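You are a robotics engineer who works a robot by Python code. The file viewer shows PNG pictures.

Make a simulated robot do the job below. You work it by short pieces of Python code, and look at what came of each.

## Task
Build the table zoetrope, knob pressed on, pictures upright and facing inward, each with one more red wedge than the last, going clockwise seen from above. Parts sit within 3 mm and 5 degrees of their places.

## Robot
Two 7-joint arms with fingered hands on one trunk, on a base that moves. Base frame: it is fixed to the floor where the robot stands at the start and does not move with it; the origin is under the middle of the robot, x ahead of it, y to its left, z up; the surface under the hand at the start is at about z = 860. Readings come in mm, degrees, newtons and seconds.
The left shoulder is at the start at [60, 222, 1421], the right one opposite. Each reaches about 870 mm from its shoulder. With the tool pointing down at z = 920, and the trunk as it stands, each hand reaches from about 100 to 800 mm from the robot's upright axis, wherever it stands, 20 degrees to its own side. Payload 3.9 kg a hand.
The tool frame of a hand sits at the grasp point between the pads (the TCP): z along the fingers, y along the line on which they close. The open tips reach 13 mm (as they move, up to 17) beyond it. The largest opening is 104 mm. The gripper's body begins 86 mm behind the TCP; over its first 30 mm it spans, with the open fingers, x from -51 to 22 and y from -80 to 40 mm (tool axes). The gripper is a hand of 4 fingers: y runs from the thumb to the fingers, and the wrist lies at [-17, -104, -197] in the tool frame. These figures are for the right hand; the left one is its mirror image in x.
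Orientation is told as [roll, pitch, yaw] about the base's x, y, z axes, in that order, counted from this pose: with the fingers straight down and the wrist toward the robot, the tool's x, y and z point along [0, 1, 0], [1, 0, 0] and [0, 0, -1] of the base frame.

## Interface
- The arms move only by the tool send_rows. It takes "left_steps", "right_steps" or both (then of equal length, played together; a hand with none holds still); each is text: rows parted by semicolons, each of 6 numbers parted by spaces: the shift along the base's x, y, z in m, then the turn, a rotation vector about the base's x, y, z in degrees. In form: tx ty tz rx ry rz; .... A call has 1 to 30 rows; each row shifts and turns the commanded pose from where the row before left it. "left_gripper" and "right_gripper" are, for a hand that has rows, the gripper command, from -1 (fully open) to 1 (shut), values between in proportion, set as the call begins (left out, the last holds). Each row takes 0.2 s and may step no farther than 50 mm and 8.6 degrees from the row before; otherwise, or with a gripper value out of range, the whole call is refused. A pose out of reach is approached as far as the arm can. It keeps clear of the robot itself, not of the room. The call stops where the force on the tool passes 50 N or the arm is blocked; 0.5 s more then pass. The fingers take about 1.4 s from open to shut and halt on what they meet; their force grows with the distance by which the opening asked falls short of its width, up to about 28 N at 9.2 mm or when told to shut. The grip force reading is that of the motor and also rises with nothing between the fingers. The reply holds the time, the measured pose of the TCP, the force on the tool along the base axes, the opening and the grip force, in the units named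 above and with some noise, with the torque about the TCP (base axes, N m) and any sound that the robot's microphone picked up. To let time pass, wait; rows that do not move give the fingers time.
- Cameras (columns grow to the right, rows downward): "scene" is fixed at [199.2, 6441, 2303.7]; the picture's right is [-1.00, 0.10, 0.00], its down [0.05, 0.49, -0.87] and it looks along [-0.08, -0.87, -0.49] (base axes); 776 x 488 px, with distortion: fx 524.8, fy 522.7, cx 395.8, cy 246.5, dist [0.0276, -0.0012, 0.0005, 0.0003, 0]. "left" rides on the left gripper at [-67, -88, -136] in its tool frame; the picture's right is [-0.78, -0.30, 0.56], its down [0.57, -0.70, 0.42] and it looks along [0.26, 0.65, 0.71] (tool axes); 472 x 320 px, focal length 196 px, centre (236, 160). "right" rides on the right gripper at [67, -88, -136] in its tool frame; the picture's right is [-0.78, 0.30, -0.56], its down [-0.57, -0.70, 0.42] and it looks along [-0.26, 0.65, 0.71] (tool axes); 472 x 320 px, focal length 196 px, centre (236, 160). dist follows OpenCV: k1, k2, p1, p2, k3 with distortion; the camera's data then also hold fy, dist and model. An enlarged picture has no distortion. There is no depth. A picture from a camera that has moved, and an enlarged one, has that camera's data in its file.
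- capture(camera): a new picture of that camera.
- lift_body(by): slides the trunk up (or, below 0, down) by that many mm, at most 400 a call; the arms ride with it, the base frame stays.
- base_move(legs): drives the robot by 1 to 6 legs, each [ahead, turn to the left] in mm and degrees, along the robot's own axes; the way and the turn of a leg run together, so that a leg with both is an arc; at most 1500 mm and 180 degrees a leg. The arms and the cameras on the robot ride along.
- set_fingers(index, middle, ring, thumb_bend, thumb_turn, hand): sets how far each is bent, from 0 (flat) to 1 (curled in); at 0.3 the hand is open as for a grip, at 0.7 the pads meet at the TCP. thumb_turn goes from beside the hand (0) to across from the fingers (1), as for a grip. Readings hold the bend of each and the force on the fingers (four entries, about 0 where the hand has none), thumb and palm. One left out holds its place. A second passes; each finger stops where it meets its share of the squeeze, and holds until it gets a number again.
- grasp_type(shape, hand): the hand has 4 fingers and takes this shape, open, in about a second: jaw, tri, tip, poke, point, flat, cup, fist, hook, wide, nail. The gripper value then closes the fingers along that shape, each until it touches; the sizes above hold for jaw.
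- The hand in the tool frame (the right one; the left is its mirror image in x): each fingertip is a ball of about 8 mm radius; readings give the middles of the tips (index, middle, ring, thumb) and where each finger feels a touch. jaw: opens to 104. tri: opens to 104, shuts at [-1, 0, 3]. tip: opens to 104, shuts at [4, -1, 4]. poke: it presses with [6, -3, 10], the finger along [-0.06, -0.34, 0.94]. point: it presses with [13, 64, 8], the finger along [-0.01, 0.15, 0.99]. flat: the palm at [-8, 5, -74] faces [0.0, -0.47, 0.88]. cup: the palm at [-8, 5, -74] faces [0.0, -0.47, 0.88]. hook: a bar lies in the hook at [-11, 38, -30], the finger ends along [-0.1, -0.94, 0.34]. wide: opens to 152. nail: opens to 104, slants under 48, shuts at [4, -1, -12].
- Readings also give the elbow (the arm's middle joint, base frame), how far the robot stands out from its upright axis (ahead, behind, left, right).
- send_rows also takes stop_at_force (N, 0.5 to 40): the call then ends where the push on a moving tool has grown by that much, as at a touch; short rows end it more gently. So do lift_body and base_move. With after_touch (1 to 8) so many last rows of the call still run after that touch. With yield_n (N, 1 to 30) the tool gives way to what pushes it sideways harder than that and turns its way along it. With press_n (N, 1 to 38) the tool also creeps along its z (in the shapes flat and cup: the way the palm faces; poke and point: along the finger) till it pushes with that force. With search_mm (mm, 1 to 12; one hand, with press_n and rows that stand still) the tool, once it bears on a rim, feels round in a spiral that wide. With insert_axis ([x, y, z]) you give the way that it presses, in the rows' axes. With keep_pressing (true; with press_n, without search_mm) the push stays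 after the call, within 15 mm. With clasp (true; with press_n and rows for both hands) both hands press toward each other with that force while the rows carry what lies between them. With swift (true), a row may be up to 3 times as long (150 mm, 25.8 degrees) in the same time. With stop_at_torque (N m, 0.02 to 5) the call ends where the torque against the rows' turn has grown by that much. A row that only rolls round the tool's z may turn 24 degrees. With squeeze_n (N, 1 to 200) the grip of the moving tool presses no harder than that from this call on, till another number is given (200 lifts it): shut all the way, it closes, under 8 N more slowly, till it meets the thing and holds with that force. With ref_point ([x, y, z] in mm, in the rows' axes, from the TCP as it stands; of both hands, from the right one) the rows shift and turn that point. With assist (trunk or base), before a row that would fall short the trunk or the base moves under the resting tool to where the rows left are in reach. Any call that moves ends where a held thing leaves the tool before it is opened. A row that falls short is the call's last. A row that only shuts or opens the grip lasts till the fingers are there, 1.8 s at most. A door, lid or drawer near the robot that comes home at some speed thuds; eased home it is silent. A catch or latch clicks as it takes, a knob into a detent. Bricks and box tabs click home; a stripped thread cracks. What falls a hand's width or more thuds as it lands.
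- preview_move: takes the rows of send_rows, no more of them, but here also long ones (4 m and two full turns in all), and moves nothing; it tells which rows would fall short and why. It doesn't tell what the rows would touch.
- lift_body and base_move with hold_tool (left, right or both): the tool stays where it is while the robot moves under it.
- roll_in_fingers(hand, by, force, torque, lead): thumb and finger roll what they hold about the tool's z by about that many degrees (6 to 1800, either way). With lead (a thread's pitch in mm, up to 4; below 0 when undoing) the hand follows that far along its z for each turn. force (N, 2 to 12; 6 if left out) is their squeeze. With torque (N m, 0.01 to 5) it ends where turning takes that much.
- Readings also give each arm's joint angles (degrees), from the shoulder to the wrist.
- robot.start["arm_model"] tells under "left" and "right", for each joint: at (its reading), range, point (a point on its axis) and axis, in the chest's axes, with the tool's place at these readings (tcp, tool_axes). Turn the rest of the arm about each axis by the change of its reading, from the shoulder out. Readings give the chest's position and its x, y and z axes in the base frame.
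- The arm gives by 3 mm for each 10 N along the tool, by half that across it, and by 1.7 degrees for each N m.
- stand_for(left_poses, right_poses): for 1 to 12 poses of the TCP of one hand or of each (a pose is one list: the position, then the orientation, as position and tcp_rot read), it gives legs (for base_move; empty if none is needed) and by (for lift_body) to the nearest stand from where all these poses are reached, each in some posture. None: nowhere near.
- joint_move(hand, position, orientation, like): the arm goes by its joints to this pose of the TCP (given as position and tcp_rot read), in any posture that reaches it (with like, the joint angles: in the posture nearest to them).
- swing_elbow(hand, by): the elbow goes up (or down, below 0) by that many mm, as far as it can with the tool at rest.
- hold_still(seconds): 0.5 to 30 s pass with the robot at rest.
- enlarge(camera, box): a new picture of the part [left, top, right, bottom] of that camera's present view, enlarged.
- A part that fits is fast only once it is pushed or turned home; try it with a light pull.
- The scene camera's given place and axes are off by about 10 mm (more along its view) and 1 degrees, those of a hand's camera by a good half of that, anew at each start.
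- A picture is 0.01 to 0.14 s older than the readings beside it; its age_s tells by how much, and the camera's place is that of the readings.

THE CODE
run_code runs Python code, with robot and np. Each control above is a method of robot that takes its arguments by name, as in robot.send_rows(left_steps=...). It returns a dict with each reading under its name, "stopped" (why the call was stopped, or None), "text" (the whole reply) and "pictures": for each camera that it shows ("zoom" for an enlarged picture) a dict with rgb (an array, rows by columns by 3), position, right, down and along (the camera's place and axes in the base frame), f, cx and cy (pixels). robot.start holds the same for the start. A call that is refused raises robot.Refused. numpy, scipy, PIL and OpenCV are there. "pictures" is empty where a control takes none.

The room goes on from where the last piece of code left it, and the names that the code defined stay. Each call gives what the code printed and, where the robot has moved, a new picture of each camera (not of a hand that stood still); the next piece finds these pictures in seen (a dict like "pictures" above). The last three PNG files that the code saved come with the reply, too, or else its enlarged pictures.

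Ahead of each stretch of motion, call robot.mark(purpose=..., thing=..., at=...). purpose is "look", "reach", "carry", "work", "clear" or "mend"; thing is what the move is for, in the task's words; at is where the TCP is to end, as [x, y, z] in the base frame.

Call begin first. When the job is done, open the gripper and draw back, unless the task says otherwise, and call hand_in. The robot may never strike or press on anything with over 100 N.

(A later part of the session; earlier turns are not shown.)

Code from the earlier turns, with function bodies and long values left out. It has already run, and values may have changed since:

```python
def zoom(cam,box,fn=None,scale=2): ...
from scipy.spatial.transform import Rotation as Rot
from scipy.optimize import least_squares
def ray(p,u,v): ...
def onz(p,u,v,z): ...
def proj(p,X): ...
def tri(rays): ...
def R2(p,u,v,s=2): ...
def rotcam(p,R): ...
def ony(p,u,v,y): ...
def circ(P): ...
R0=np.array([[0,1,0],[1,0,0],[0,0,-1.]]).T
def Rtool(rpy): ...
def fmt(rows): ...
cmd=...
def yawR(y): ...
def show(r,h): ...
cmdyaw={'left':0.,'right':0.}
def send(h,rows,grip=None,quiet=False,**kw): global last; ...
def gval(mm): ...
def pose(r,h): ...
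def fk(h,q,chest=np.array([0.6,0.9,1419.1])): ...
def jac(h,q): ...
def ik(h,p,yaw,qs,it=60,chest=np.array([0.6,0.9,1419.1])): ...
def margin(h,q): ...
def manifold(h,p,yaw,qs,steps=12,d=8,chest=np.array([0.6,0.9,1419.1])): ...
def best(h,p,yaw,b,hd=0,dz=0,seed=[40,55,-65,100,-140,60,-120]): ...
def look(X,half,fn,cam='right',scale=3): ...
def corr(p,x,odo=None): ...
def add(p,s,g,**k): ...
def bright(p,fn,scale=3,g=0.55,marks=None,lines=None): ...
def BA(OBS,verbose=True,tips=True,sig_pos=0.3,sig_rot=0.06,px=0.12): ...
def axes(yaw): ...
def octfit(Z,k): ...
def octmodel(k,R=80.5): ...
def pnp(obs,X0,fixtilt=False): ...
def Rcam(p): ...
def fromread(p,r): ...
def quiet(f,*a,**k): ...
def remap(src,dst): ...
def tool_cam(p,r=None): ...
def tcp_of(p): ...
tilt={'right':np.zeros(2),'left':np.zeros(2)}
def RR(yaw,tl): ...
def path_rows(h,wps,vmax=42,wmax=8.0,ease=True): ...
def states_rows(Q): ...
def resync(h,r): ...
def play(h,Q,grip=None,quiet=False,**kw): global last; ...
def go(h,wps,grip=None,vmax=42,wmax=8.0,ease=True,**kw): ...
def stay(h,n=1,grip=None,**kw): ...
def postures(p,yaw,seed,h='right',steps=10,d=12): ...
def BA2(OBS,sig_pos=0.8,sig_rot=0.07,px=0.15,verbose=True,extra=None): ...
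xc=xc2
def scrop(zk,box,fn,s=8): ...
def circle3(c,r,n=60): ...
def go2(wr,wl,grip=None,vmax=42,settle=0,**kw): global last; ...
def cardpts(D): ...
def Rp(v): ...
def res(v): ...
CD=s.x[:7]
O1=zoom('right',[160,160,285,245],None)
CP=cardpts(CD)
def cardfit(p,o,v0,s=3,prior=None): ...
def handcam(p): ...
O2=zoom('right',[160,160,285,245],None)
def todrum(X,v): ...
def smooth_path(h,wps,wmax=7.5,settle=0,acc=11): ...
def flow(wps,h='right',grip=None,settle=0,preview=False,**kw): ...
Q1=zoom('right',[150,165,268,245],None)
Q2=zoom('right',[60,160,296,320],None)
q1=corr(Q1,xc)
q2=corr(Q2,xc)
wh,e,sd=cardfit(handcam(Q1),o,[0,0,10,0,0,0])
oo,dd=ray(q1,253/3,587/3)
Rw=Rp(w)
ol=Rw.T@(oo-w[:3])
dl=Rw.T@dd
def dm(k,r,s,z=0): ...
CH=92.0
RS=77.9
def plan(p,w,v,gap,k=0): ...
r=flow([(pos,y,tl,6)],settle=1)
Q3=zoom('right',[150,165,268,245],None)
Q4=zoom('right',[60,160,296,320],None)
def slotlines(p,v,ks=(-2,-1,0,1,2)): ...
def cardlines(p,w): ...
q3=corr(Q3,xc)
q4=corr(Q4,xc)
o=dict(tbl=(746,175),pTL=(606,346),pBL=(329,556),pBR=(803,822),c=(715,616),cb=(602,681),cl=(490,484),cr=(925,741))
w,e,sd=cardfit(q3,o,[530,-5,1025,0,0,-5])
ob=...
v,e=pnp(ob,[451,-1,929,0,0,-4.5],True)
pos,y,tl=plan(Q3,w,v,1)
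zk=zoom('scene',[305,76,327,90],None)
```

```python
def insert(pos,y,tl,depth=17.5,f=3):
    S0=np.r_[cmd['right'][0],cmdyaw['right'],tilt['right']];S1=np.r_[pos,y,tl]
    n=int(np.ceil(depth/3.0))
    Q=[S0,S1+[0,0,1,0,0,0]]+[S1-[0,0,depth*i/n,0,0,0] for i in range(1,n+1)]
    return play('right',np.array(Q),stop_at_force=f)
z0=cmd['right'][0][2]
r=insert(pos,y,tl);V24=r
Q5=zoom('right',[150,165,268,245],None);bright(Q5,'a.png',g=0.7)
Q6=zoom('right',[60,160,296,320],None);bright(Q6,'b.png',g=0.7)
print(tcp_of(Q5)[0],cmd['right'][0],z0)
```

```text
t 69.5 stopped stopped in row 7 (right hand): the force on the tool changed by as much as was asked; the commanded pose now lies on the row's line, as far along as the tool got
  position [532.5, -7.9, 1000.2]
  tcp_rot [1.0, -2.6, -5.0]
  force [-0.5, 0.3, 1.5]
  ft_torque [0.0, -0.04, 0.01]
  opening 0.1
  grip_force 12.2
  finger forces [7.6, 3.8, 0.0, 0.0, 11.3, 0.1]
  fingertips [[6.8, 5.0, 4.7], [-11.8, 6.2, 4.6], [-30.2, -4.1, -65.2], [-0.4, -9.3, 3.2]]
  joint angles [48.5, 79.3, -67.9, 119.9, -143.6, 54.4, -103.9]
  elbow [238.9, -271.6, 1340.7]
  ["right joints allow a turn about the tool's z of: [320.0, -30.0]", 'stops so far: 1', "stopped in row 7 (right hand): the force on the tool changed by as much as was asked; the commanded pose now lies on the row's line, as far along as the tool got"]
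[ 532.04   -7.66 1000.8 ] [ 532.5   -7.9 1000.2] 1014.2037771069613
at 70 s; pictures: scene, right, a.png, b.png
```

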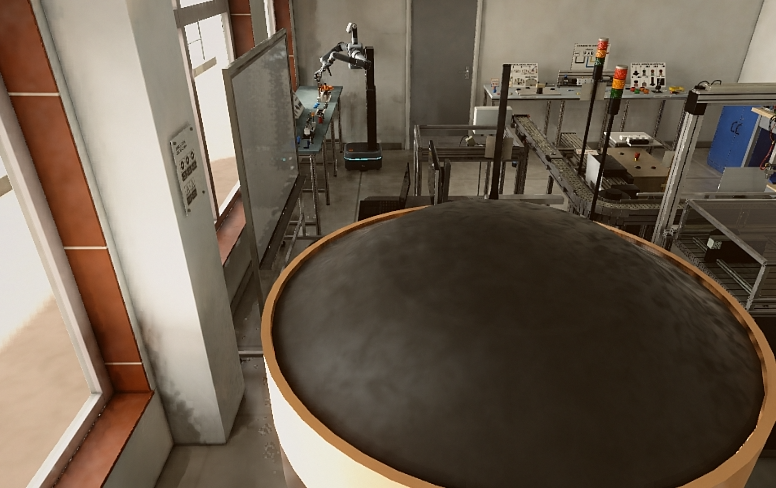

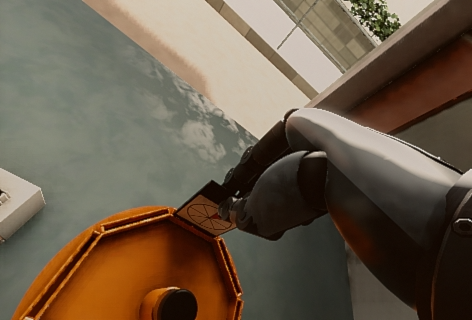

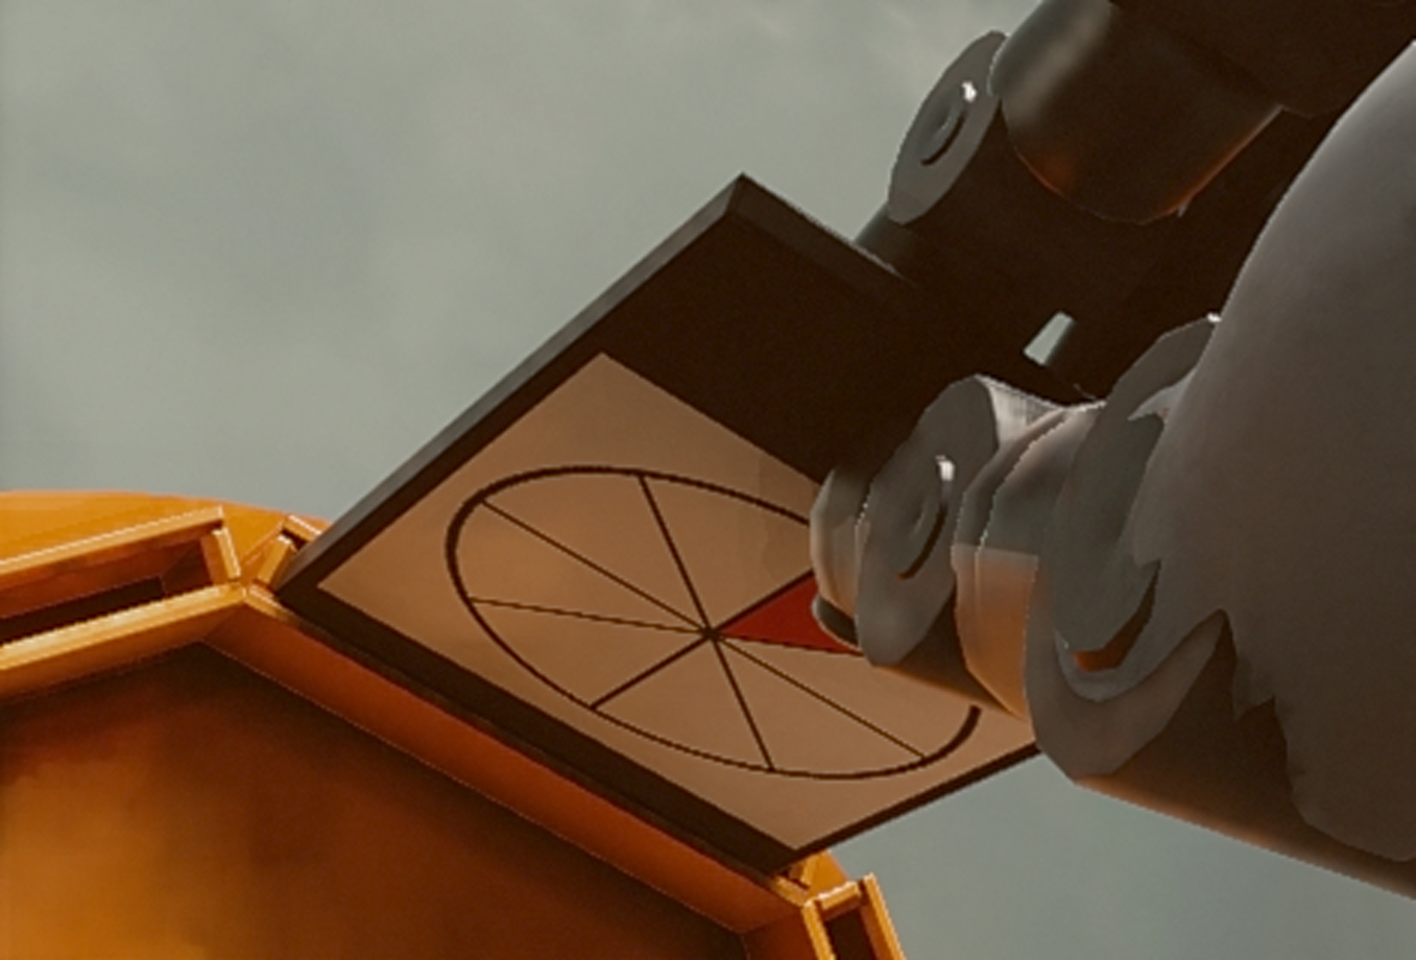

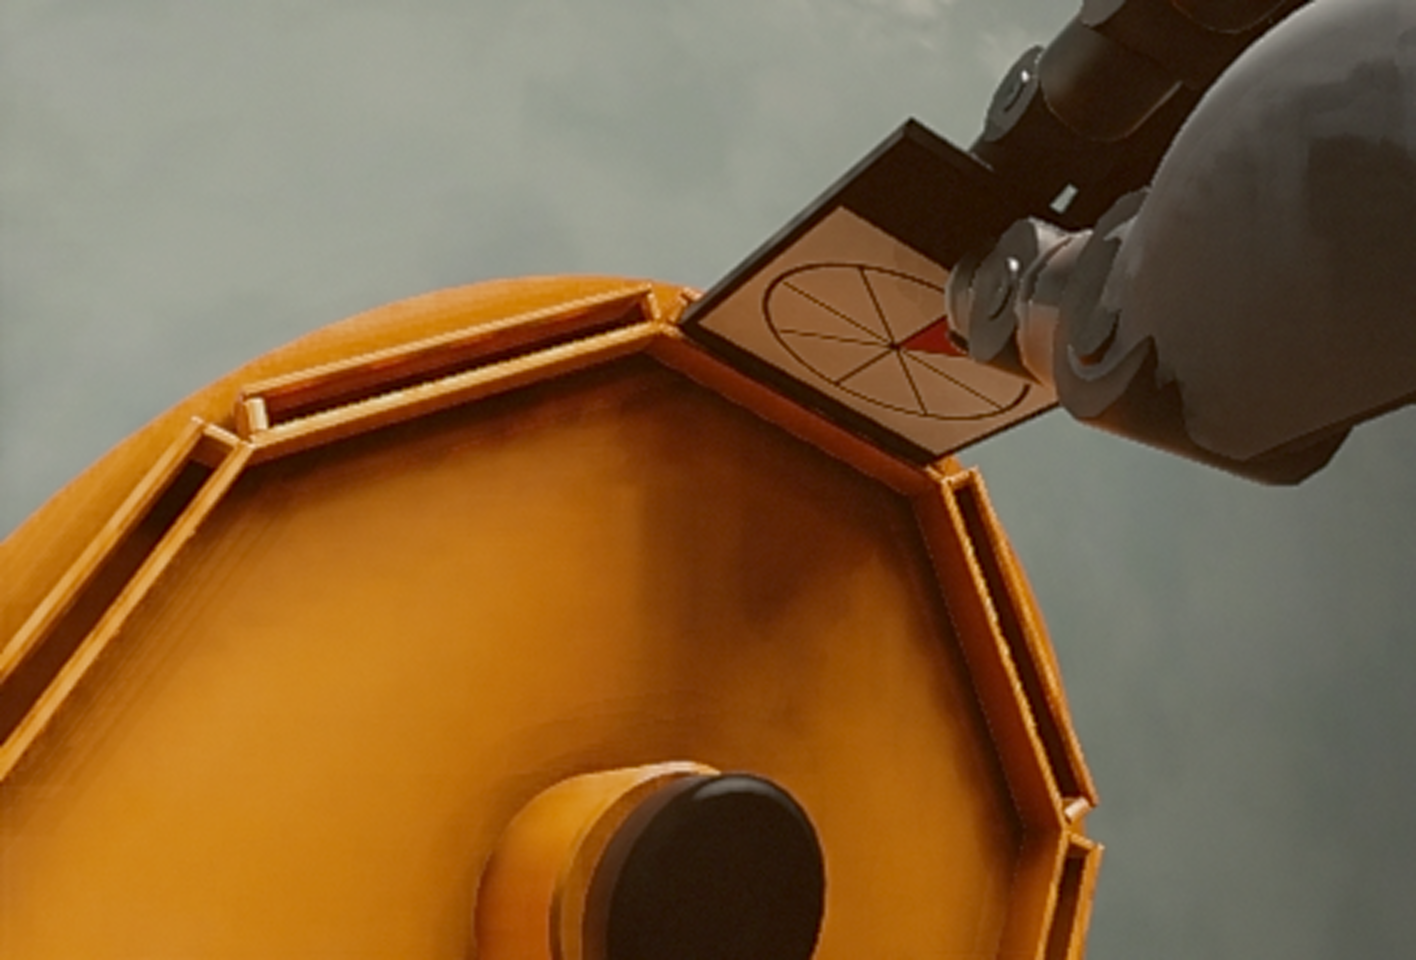

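```python
q5=corr(Q5,xc);q6=corr(Q6,xc)
o=dict(tbl=(743,173),pTL=(602,352),pBL=(317,586),pBR=(797,850),c=(711,634),cb=(592,708),cl=(482,499),cr=(926,759))
w,e,sd=cardfit(q5,o,[530,-5,1010,0,0,-5]);print('world',w);print('hand',cardfit(handcam(Q5),o,[0,0,10,0,0,0])[0])
ob=[(q5,288/3,516/3,dm(0,82.3,30.5)),(q5,221/3,506/3,dm(1,82.3,-30.5)),(q5,873/3,874/3,dm(-1,82.3,30.5)),(q6,243/3,390/3,dm(1,82.3,30.5)),(q6,193/3,418/3,dm(2,82.3,-30.5)),(q6,1098/3,803/3,dm(-1,82.3,-30.5)),(q6,1103/3,846/3,dm(-2,82.3,30.5)),
 (q5,243/3,590/3,dm(0,74,30.6)),(q5,808/3,903/3,dm(0,74,-30.6)),(q6,248/3,445/3,dm(1,74,30.6)),(q6,1064/3,827/3,dm(-1,74,-30.6))]
v,e=pnp(ob,[451,-1,929,0,0,-4.5],True);print(v,np.abs(e).max());print(pnp(ob,v,False)[0])
_=plan(Q5,w,v,0)
# wall height
for (a,b),m in(((203,641),dm(0,73.4,30.4)),((745,932),dm(0,73.4,-30.4))):
    X=Rp(v)@m+v[:3];oo,dd=ray(q5,a/3,b/3);t=((X-oo)[:2]@dd[:2])/(dd[:2]@dd[:2]);print('wall foot',oo+t*dd-X)
```

```text
world [ 529.78   -7.29 1011.05   -0.01    1.8    -4.18]
hand [-1.83  0.36 10.33 -1.17  4.34  0.85]
[450.29  -2.02 928.34  -0.     0.    -4.25] 0.39747549694710216
[450.46  -1.85 928.02  -0.61   0.27  -4.4 ]
bottom-slot (radial,tang,z) [-1.13  0.4  -9.25] lean [-0.15  1.8   0.07] move [-1.48 -0.51  9.37]
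wall foot [ -0.2   -0.41 -12.6 ]
wall foot [ -0.26  -0.2  -11.76]
at 70 s; pictures: none, as the robot has not moved
```

```python
robot.mark(purpose='work',thing='card with 1 wedge',at=[532,-8,999])
r=stay('right',4,press_n=6);V25=r
Q7=zoom('right',[150,165,268,245],None);bright(Q7,'a.png',g=0.7)
print(tcp_of(Q7)[0])
```

```text
t 70.5 stopped None
  position [532.2, -7.5, 1000.3]
  tcp_rot [1.0, -2.8, -5.1]
  force [-0.2, 0.0, 5.7]
  ft_torque [0.01, 0.02, 0.01]
  opening 0.1
  grip_force 11.2
  finger forces [8.1, 4.0, 0.0, 0.1, 12.0, 0.1]
  fingertips [[6.8, 5.0, 4.7], [-11.8, 6.2, 4.6], [-30.2, -4.1, -65.2], [-0.4, -9.3, 3.2]]
  joint angles [48.3, 79.3, -67.9, 119.9, -143.9, 54.2, -103.8]
  elbow [238.6, -272.7, 1340.1]
  ["right joints allow a turn about the tool's z of: [350.0, -30.0]", 'stops so far: 1']
[ 532.47   -7.76 1001.02]
at 71 s; pictures: scene, a.png
```

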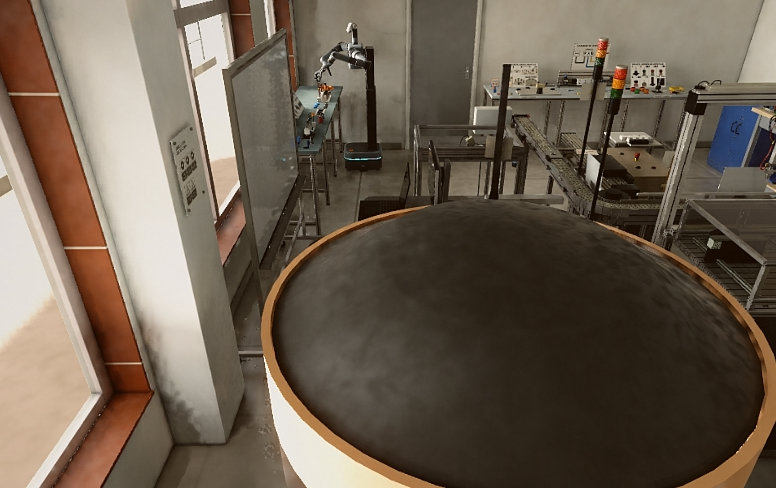

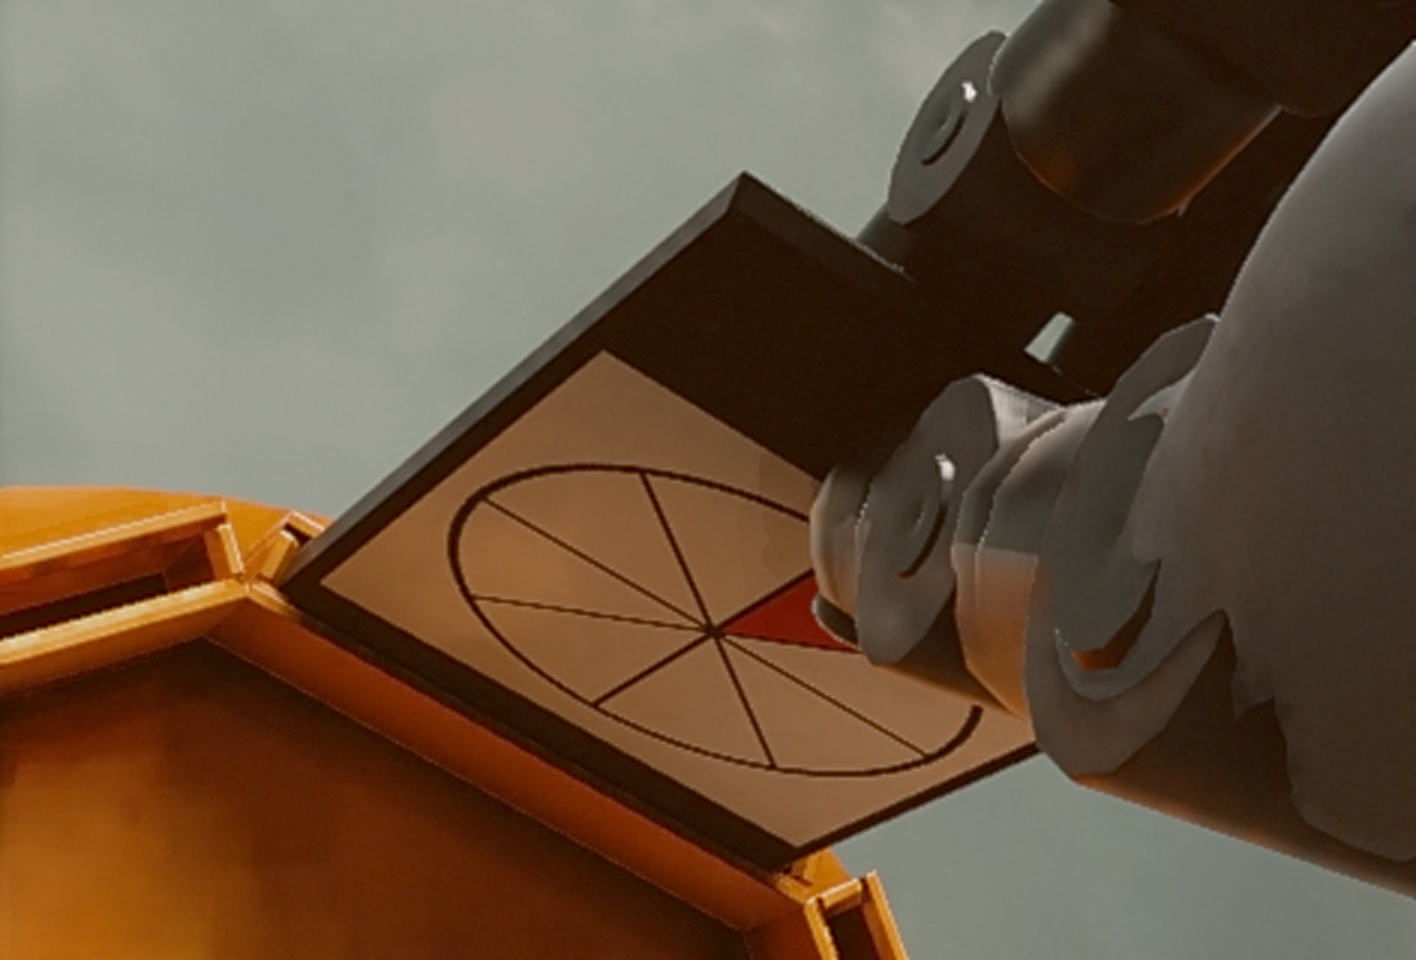

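```python
robot.mark(purpose='clear',thing='card with 1 wedge',at=[531,0,1040])
c=cmd['right'][0].copy();y=cmdyaw['right']
r=go('right',[(c+[-1,0,2.5],y)],vmax=0.9,ease=False,grip=gval(30),quiet=True);print(r['right_opening'],r['right_force'])
resync('right',r);c=cmd['right'][0].copy()
r=flow([(c+[-2,0,26],y,None,14),(c+[-4,8,42],-4.7,(0,0),20)]);V26=r
R1=look((529,-7,965),50,None);bright(R1,'a.png',g=0.7)
zk=zoom('scene',[305,76,327,90],None);scrop(zk,(330,180,490,400),'b.png',5)
```

```text
29.8 [0.1, -1.0, 0.9]
t 74.5 stopped None
  position [526.0, 0.3, 1042.3]
  tcp_rot [-0.2, 0.5, -4.8]
  force [0.2, -0.6, -0.1]
  ft_torque [-0.02, 0.0, -0.05]
  opening 29.8
  grip_force 0.0
  finger forces [0.0, 0.1, 0.1, 0.0, 0.0, 0.0]
  fingertips [[9.4, 22.5, 3.6], [-10.8, 22.5, 5.0], [-30.3, -7.4, -54.0], [0.1, -24.4, 3.1]]
  joint angles [53.0, 81.5, -65.8, 122.1, -133.4, 59.3, -109.3]
  elbow [242.3, -269.4, 1360.6]
  ["right joints allow a turn about the tool's z of: [310.0, -30.0]", 'stops so far: 1']
at 75 s; pictures: scene, right, a.png, b.png
```

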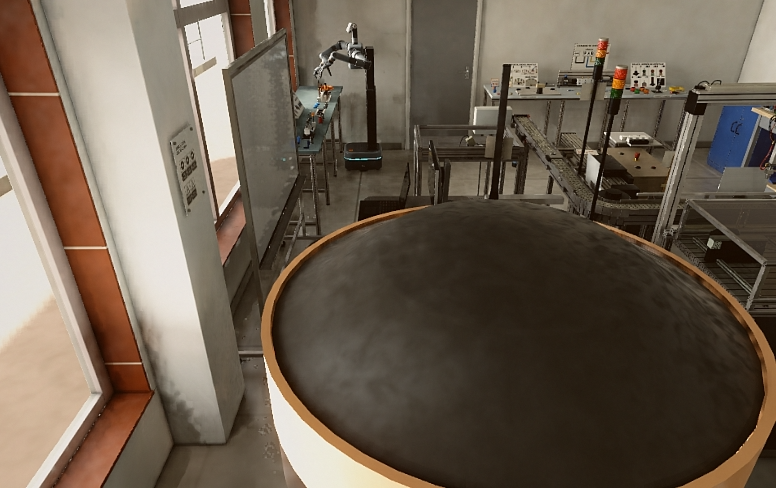

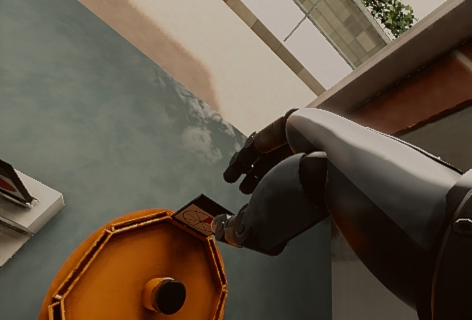

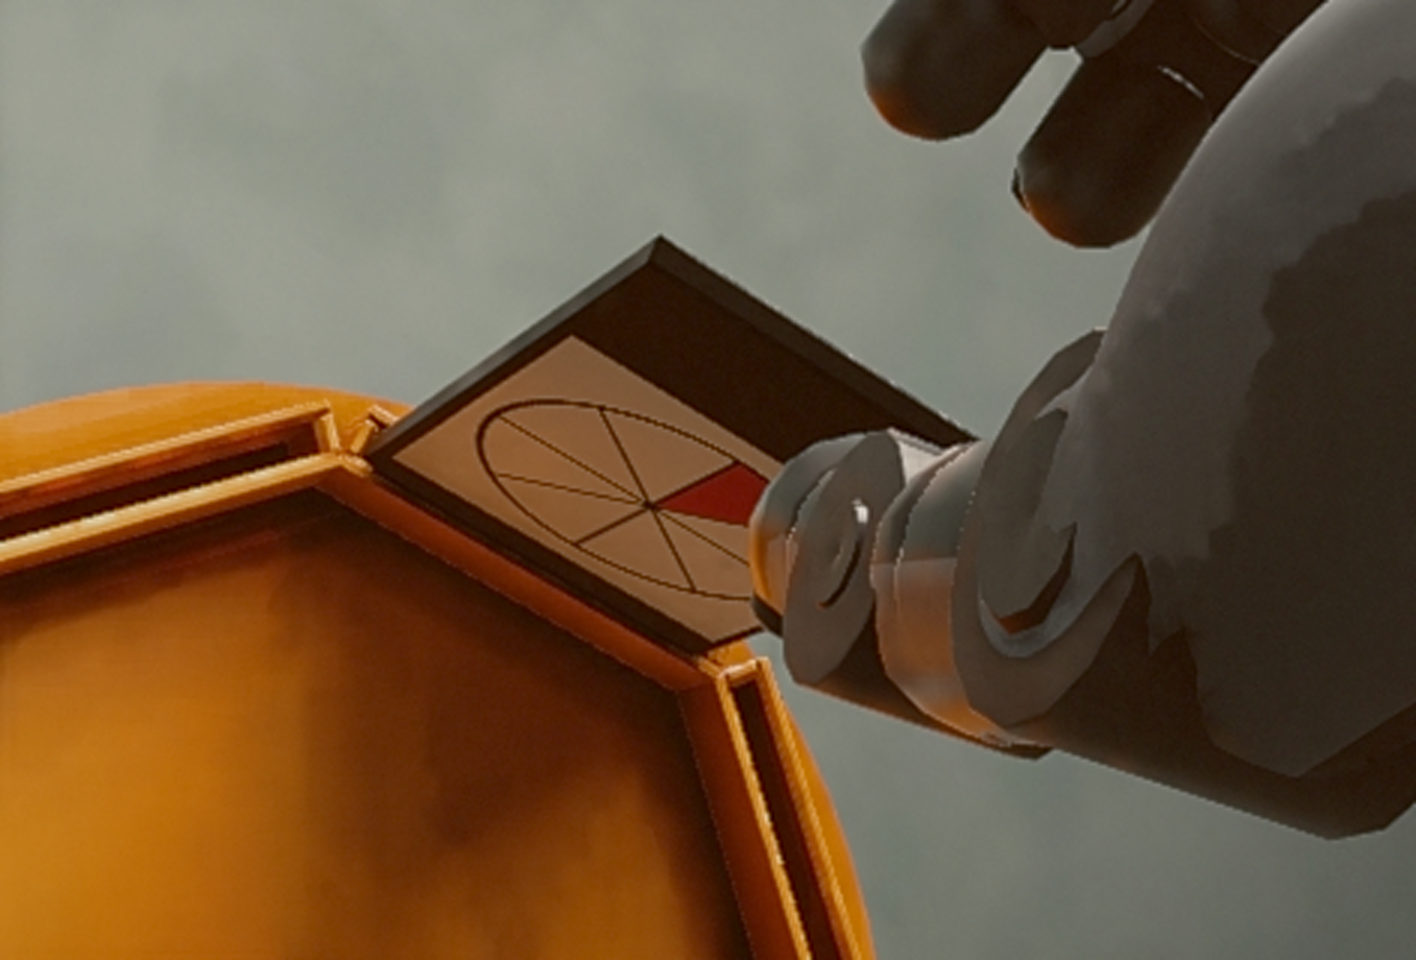

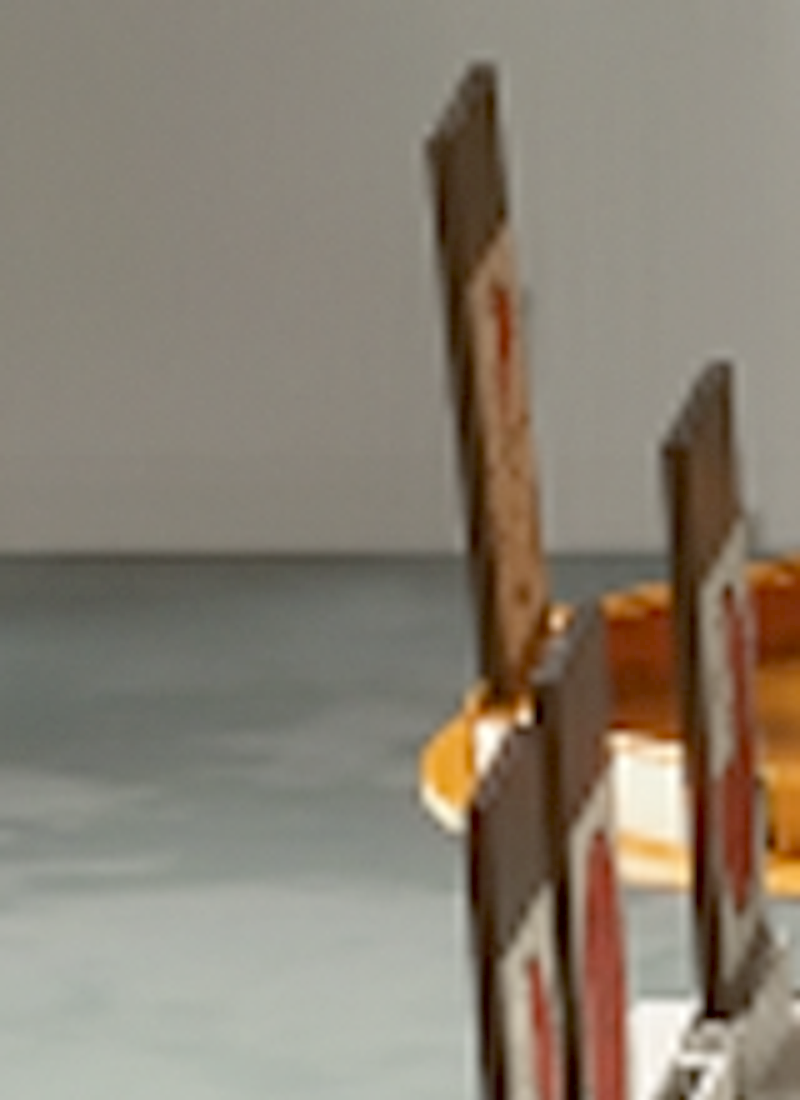

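```python
from scipy.ndimage import map_coordinates, gaussian_filter
def card_samples(full=False):
    W,T,pw,h1,h2,hc,rc=CD;S=[]  # (point, inward dir in card frame, kind)
    x=-T/2
    for h in np.linspace(h1+3,h2-3,12): S.append(([x,pw/2,-h],[0,-1,0],[0,0,1],'e'))
    for s_ in np.linspace(pw/2-2,-pw/2+2,14): S.append(([x,s_,-h2],[0,0,1],[0,1,0],'e'))
    for s_ in np.linspace(pw/2-2,(-pw/2+2 if full else 8),8): S.append(([x,s_,-h1],[0,0,-1],[0,1,0],'e'))
    for h in np.linspace((h1+3 if full else 50),h2-3,8): S.append(([x,-pw/2,-h],[0,1,0],[0,0,1],'e'))
    for a in np.radians(np.arange(-150 if not full else -180,165 if full else 150,9.)+4):
        if not full and (a>np.radians(-150) and False): continue
        S.append(([x,rc*np.cos(a),-hc+rc*np.sin(a)],[0,np.cos(a),np.sin(a)],[0,-np.sin(a),np.cos(a)],'r'))
    for s_ in np.linspace(W/2-1,17,5): S.append(([T/2,s_,0],[1,0,0.5],[0,1,0],'e'))
    return S
def autocard(p,w0,full=False,R0_=14,prior=None):
    g=p['rgb'].astype(float);G=gaussian_filter(np.log(g.mean(2)+12),0.8);G2=gaussian_filter(np.log(g[...,0]+12),0.8)
    S=card_samples(full);X=np.array([s[0] for s in S]);D=np.array([s[1] for s in S],float);Tn=np.array([s[2] for s in S],float);K=[s[3] for s in S]
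    w=np.array(w0,float)
    for R in (R0_,R0_/2,4,2.5,1.5):
        f=lambda Y,w: proj(p,Y@Rp(w).T+w[:3])
        U=f(X,w);t=f(X+Tn*0.2,w)-U;t/=np.linalg.norm(t,axis=1)[:,None];n=np.c_[-t[:,1],t[:,0]]
        n*=np.sign(((f(X+D*0.2,w)-U)*n).sum(1))[:,None]
        ts=np.arange(-R,R+.01,0.125);tg=[];wt=[]
        for i in range(len(S)):
            def prof(I,o):
                return np.mean([map_coordinates(I,[U[i,1]-.5+(ts+o)*n[i,1]+k*t[i,1],U[i,0]-.5+(ts+o)*n[i,0]+k*t[i,0]],order=1,mode='nearest') for k in(-2,-1,0,1,2)],0)
            if K[i]=='e': sc=prof(G,0.8)-prof(G,-0.8)
            else:
                if R>4: tg.append(U[i]);wt.append(0);continue
                sc=np.minimum(prof(G2,2.2),prof(G2,-2.2))-prof(G2,0)
            j=np.argmax(sc);ok=0<j<len(ts)-1 and sc[j]>(0.15 if K[i]=='e' else 0.08)
            tg.append(U[i]+ts[j]*n[i]);wt.append(ok*(1 if K[i]=='e' else 0.6))
        tg=np.array(tg);wt=np.array(wt,float)
        def res(v):
            e=((f(X,v)-tg)*n).sum(1)*wt/0.3
            return np.r_[e,prior(v)] if prior else np.r_[e,(v-w0)/[8,8,8,6,6,6]]
        s=least_squares(res,w,loss='cauchy',f_scale=max(1,R/2));w=s.x
    e=s.fun[:len(S)][wt>0]*0.3
    return w,(int((wt>0).sum()),int((np.abs(e)<0.5).sum()),float(np.median(np.abs(e)).round(2)))
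for nm,p in(('O1',O1),('O2',O2),('Q1',Q1),('Q3',Q3),('Q5',Q5),('Q7',Q7)):
    print(nm,*autocard(handcam(p),[-1.7,0,10,-0.5,2,0.5]))
r1=corr(R1,xc)
o=dict(tbl=(660,234),pTL=(572,335),pBL=(393,457),pBR=(710,643),c=(649,505),cb=(574,543),cl=(503,413),ct=(738,460))
w,e,sd=cardfit(r1,o,[530,-5,1010,0,0,-5]);print('R1',w,sd,autocard(r1,w))
```

```text
O1 [-1.01  0.09  9.77  0.21 -0.13 -0.17] (65, 65, 0.05)
O2 [-3.6   0.4  10.85 -0.03 -1.37  0.12] (73, 71, 0.09)
Q1 [-2.84  0.44 11.41 -0.64  1.77  0.82] (72, 69, 0.09)
Q3 [-2.75  0.43 11.32 -0.67  1.95  0.81] (73, 69, 0.09)
Q5 [-2.51  0.62 11.41 -0.98  4.18  1.08] (75, 72, 0.11)
Q7 [-2.51  0.65 11.74 -0.99  4.04  1.04] (74, 70, 0.11)
R1 [ 532.82   -8.64 1009.18    0.04    2.13   -5.05] [0.35 0.23 0.68 0.08 0.14 0.17] (array([ 531.48,   -7.73, 1011.97,    0.17,    1.88,   -4.54]), (72, 68, 0.08))
at 75 s; pictures: none, as the robot has not moved
```

```python
def gripprior(v): return np.r_[((Rp(v)@[0,0,-(v[2]+3.6)]+v[:3])[0]+1.5)/0.04,(v-np.array([-1.5,0,10,0,1.5,0.5]))/[8,8,8,8,8,8]]
def card_world(p,wh):
    tcp,Rt=tcp_of(p);Rh=Rt@R0.T;R=Rh@Rp(wh)
    y=Rot.from_matrix(R).as_euler('xyz',degrees=True)[2];tl=(Rot.from_matrix(R)*yawR(y).inv()).as_rotvec(degrees=True)[:2]
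    return np.r_[tcp+Rh@wh[:3],tl,y]
wh,st=autocard(handcam(Q5),[-1.7,0,10,-0.5,2,0.5],prior=gripprior);print(wh,st);_=plan(Q5,card_world(Q5,wh),v,0)
wh,st=autocard(handcam(Q3),[-1.7,0,10,-0.5,2,0.5],prior=gripprior);print(wh,st)
CARD={1:(497.1,255.2,1004.4),2:(420.2,341.0,964.4),3:(510.5,412.8,1004.4),4:(407.0,183.0,964.4),5:(426.8,420.0,964.4),6:(490.6,176.2,1004.4),7:(413.6,262.0,964.4),8:(503.7,334.0,1004.4)}
def grasp_pt(n):
    ex,ey=axes(-4.7);return np.array(CARD[n])+1.5*ey+1.0*ex+[0,0,-10.5]
def check_grasp(fn='a.png'):
    p=zoom('right',[160,160,285,245],None);hc=handcam(p)
    zc=lambda v: np.r_[(v[3:]-[0,0,0])/0.4,(v[2]-10.5)/1.5]
    wh,st=autocard(hc,[-1.5,-1,10.5,0,0,0],R0_=20,prior=zc);print('card in hand',wh,st)
    bright(p,fn,g=0.7,scale=2,lines=cardlines(hc,wh));return wh
g=grasp_pt(2)
robot.mark(purpose='reach',thing='card with 2 wedges',at=g.round().tolist())
wps=[((470,170,1046),-4.7,None,42),((424,315,1034),-4.7,None,42),(g+[0,-2,50],-4.7,None,25),(g+[0,0,28],-4.7,None,16),(g,-4.7,None,10)]
flow(wps,preview=True)
r=flow(wps);V27=r
wh=check_grasp()
```

```text
[-2.51  0.63 11.42 -1.    4.18  1.07] (75, 72, 0.11)
bottom-slot (radial,tang,z) [-1.6   0.94 -8.19] lean [0.03 1.64 0.3 ] move [-0.78 -0.87  8.32]
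[-2.77  0.44 11.37 -0.67  1.95  0.83] (73, 69, 0.08)
17 rows every row is in reach
t 78.4 stopped None
  position [422.7, 340.9, 953.1]
  tcp_rot [-0.2, 0.5, -4.9]
  force [0.4, -0.4, 0.4]
  ft_torque [0.02, -0.02, -0.01]
  opening 29.8
  grip_force 0.0
  finger forces [0.0, 0.1, 0.0, 0.0, 0.1, 0.0]
  fingertips [[9.4, 22.5, 3.6], [-10.8, 22.5, 5.0], [-30.3, -7.4, -54.0], [0.1, -24.4, 3.1]]
  joint angles [71.3, 11.3, -88.3, 95.8, -146.6, 89.1, -71.9]
  elbow [393.6, 18.1, 1266.3]
  ["right joints allow a turn about the tool's z of: [110.0, -80.0]", 'stops so far: 1']
card in hand [-2.28  0.05  9.52  0.41  0.03 -0.01] (64, 63, 0.03)
at 78 s; pictures: scene, right, a.png
```

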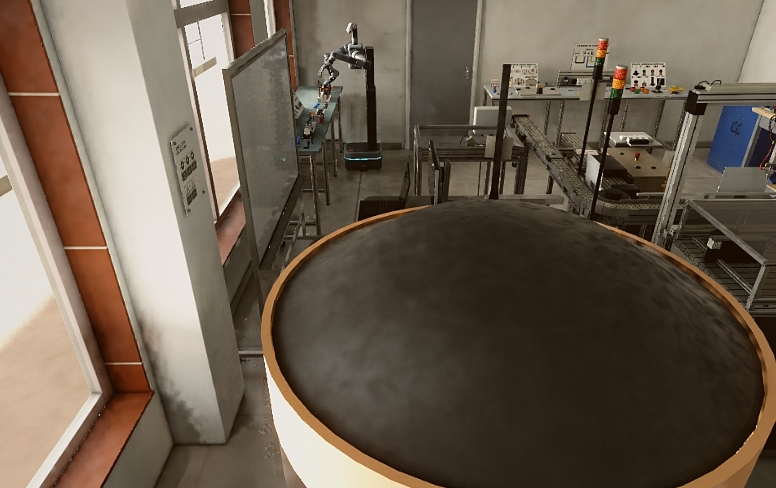

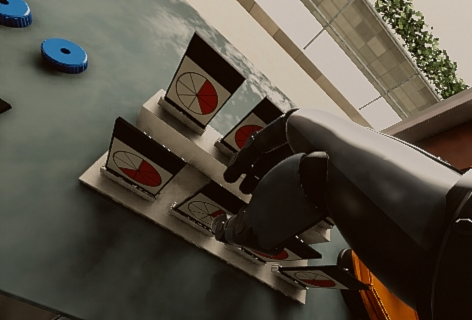

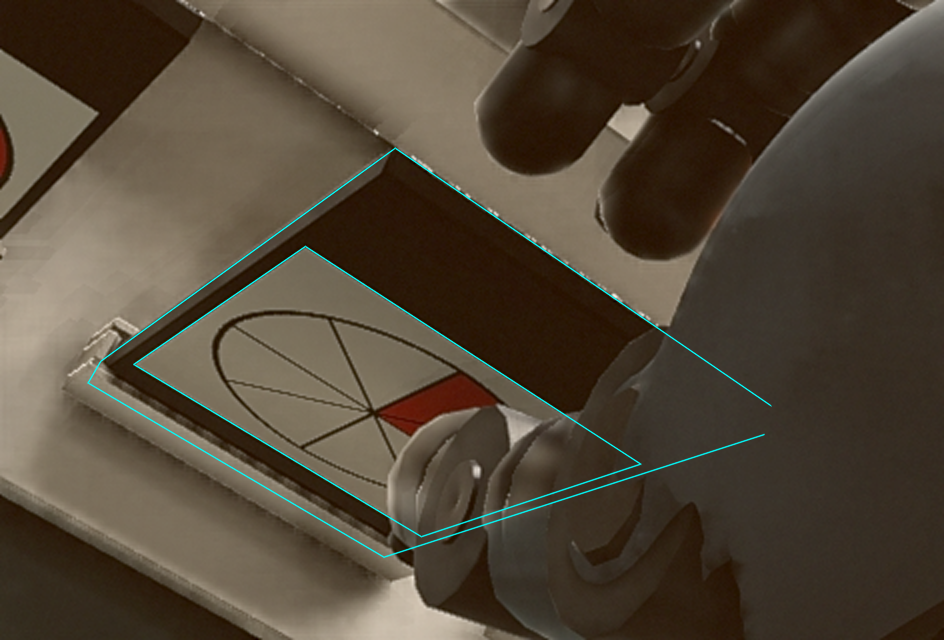

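```python
import types
src_fix=True
def autocard(p,w0,full=False,R0_=14,prior=None):
    g=p['rgb'].astype(float);G=gaussian_filter(np.log(g.mean(2)+12),0.8);G2=gaussian_filter(np.log(g[...,0]+12),0.8)
    S=card_samples(full);X=np.array([s[0] for s in S]);D=np.array([s[1] for s in S],float);Tn=np.array([s[2] for s in S],float);K=[s[3] for s in S]
    w=np.array(w0,float);isE=np.array([k=='e' for k in K]);b=0.
    for R in (R0_,R0_/2,4,2.5,1.5):
        f=lambda Y,w: proj(p,Y@Rp(w).T+w[:3])
        U=f(X,w);t=f(X+Tn*0.2,w)-U;t/=np.linalg.norm(t,axis=1)[:,None];n=np.c_[-t[:,1],t[:,0]]
        n*=np.sign(((f(X+D*0.2,w)-U)*n).sum(1))[:,None]
        ts=np.arange(-R,R+.01,0.125);tg=[];wt=[]
        for i in range(len(S)):
            def prof(I,o):
                return np.mean([map_coordinates(I,[U[i,1]-.5+(ts+o)*n[i,1]+k*t[i,1],U[i,0]-.5+(ts+o)*n[i,0]+k*t[i,0]],order=1,mode='nearest') for k in(-2,-1,0,1,2)],0)
            if K[i]=='e': sc=prof(G,0.8)-prof(G,-0.8)
            else:
                if R>4: tg.append(U[i]);wt.append(0);continue
                sc=np.minimum(prof(G2,2.2),prof(G2,-2.2))-prof(G2,0)
            j=np.argmax(sc);ok=0<j<len(ts)-1 and sc[j]>(0.15 if K[i]=='e' else 0.08)
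            tg.append(U[i]+ts[j]*n[i]);wt.append(ok*(1 if K[i]=='e' else 0.6))
        tg=np.array(tg);wt=np.array(wt,float);cs=max(1,R/2)
        def res(v):
            e=(((f(X,v[:6])-tg)*n).sum(1)-v[6]*isE)*wt/0.3
            e=np.sign(e)*cs*np.sqrt(np.log1p((e/cs)**2))
            return np.r_[e,v[6]/0.3,(prior(v[:6]) if prior else (v[:6]-w0)/[8,8,8,6,6,6])]
        s=least_squares(res,np.r_[w,b]);w=s.x[:6];b=s.x[6]
    e=s.fun[:len(S)][wt>0]*0.3
    return w,(int((wt>0).sum()),int((np.abs(e)<0.4).sum()),float(np.median(np.abs(e)).round(2)),round(b,2))
for p in(Q3,Q5):
    wh,st=autocard(handcam(p),[-1.7,0,10,-0.5,2,0.5],prior=gripprior);print(wh,st)
_=plan(Q5,card_world(Q5,wh),v,0)
CEN=np.array([451.2,-1.2])
def slot_tcp(phi,z,dr=0,dt=0):
    ex,ey=axes(phi);return np.r_[CEN,z]+(RS+2.0+dr)*ey+dt*ex
def carry(n,phi,tl=None):
    ex,ey=axes(phi);tl=(-2.3*ex+0.7*ey)[:2] if tl is None else tl
    g=slot_tcp(phi,1028,dr=4,dt=-3);c=cmd['right'][0].copy()
    robot.mark(purpose='carry',thing=f'card with {n} wedges',at=slot_tcp(phi,1000).round().tolist())
    top=1110;a=np.r_[c[:2],0];b=np.r_[g[:2],0];dv=(b-a)/np.linalg.norm(b-a)
    wps=[(c+[0,0,20],-4.7,None,8),(a+[0,0,top-25],-4.7,None,30),(a+dv*45+[0,0,top],-4.7+(phi+4.7)*0.1,None,34),(b-dv*30+[0,0,top],phi+1,tl,42),(b+[0,0,top-22],phi,tl,24),(g,phi,tl,20)]
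    return wps
r=stay('right',1,grip=1,squeeze_n=12,quiet=True);print(r['right_finger forces'],r.get('right_touch'))
wps=carry(2,-49.5);flow(wps,preview=True)
r=flow(wps,settle=1);V28=r
def hoverpics():
    a=zoom('right',[150,165,268,245],None);b=zoom('right',[60,160,296,320],None)
    bright(a,'a.png',g=0.7);bright(b,'b.png',g=0.7);print('tcp',tcp_of(a)[0],'cmd',cmd['right'][0]);return a,b
Pa,Pb=hoverpics()
```

```text
[-0.99 -0.39  8.41 -0.44  2.45  0.89] (65, 64, 0.05, np.float64(-0.04))
[-0.52 -0.32  8.11 -0.7   4.79  1.15] (65, 63, 0.07, np.float64(-0.1))
bottom-slot (radial,tang,z) [ -0.45   0.5  -11.39] lean [0.33 2.24 0.4 ] move [-2.83  0.17 11.5 ]
[6.9, 3.4, 0.0, 0.0, 10.1, 0.0] [[6.7, 0.4, 3.7], [-11.3, -0.2, 2.6], None, [-0.3, -3.3, 3.0]]
23 rows every row is in reach
t 85.5 stopped None
  position [504.8, -66.5, 1026.9]
  tcp_rot [0.6, -2.0, -49.3]
  force [0.3, -0.6, 0.1]
  ft_torque [0.0, 0.04, -0.02]
  opening 0.0
  grip_force 12.2
  finger forces [7.1, 3.4, 0.0, 0.0, 10.3, 0.0]
  fingertips [[7.3, 4.0, 3.6], [-10.8, 5.1, 4.9], [-30.4, -4.2, -64.8], [-0.5, -11.2, 3.0]]
  joint angles [66.8, 78.9, -83.9, 121.7, -135.6, 82.9, -64.0]
  elbow [265.9, -256.5, 1380.7]
  ["right joints allow a turn about the tool's z of: [280.0, -60.0]", 'stops so far: 1']
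tcp [ 504.78  -65.54 1027.22] cmd [ 503.41  -66.95 1028.  ]
at 85 s; pictures: scene, right, a.png, b.png
```

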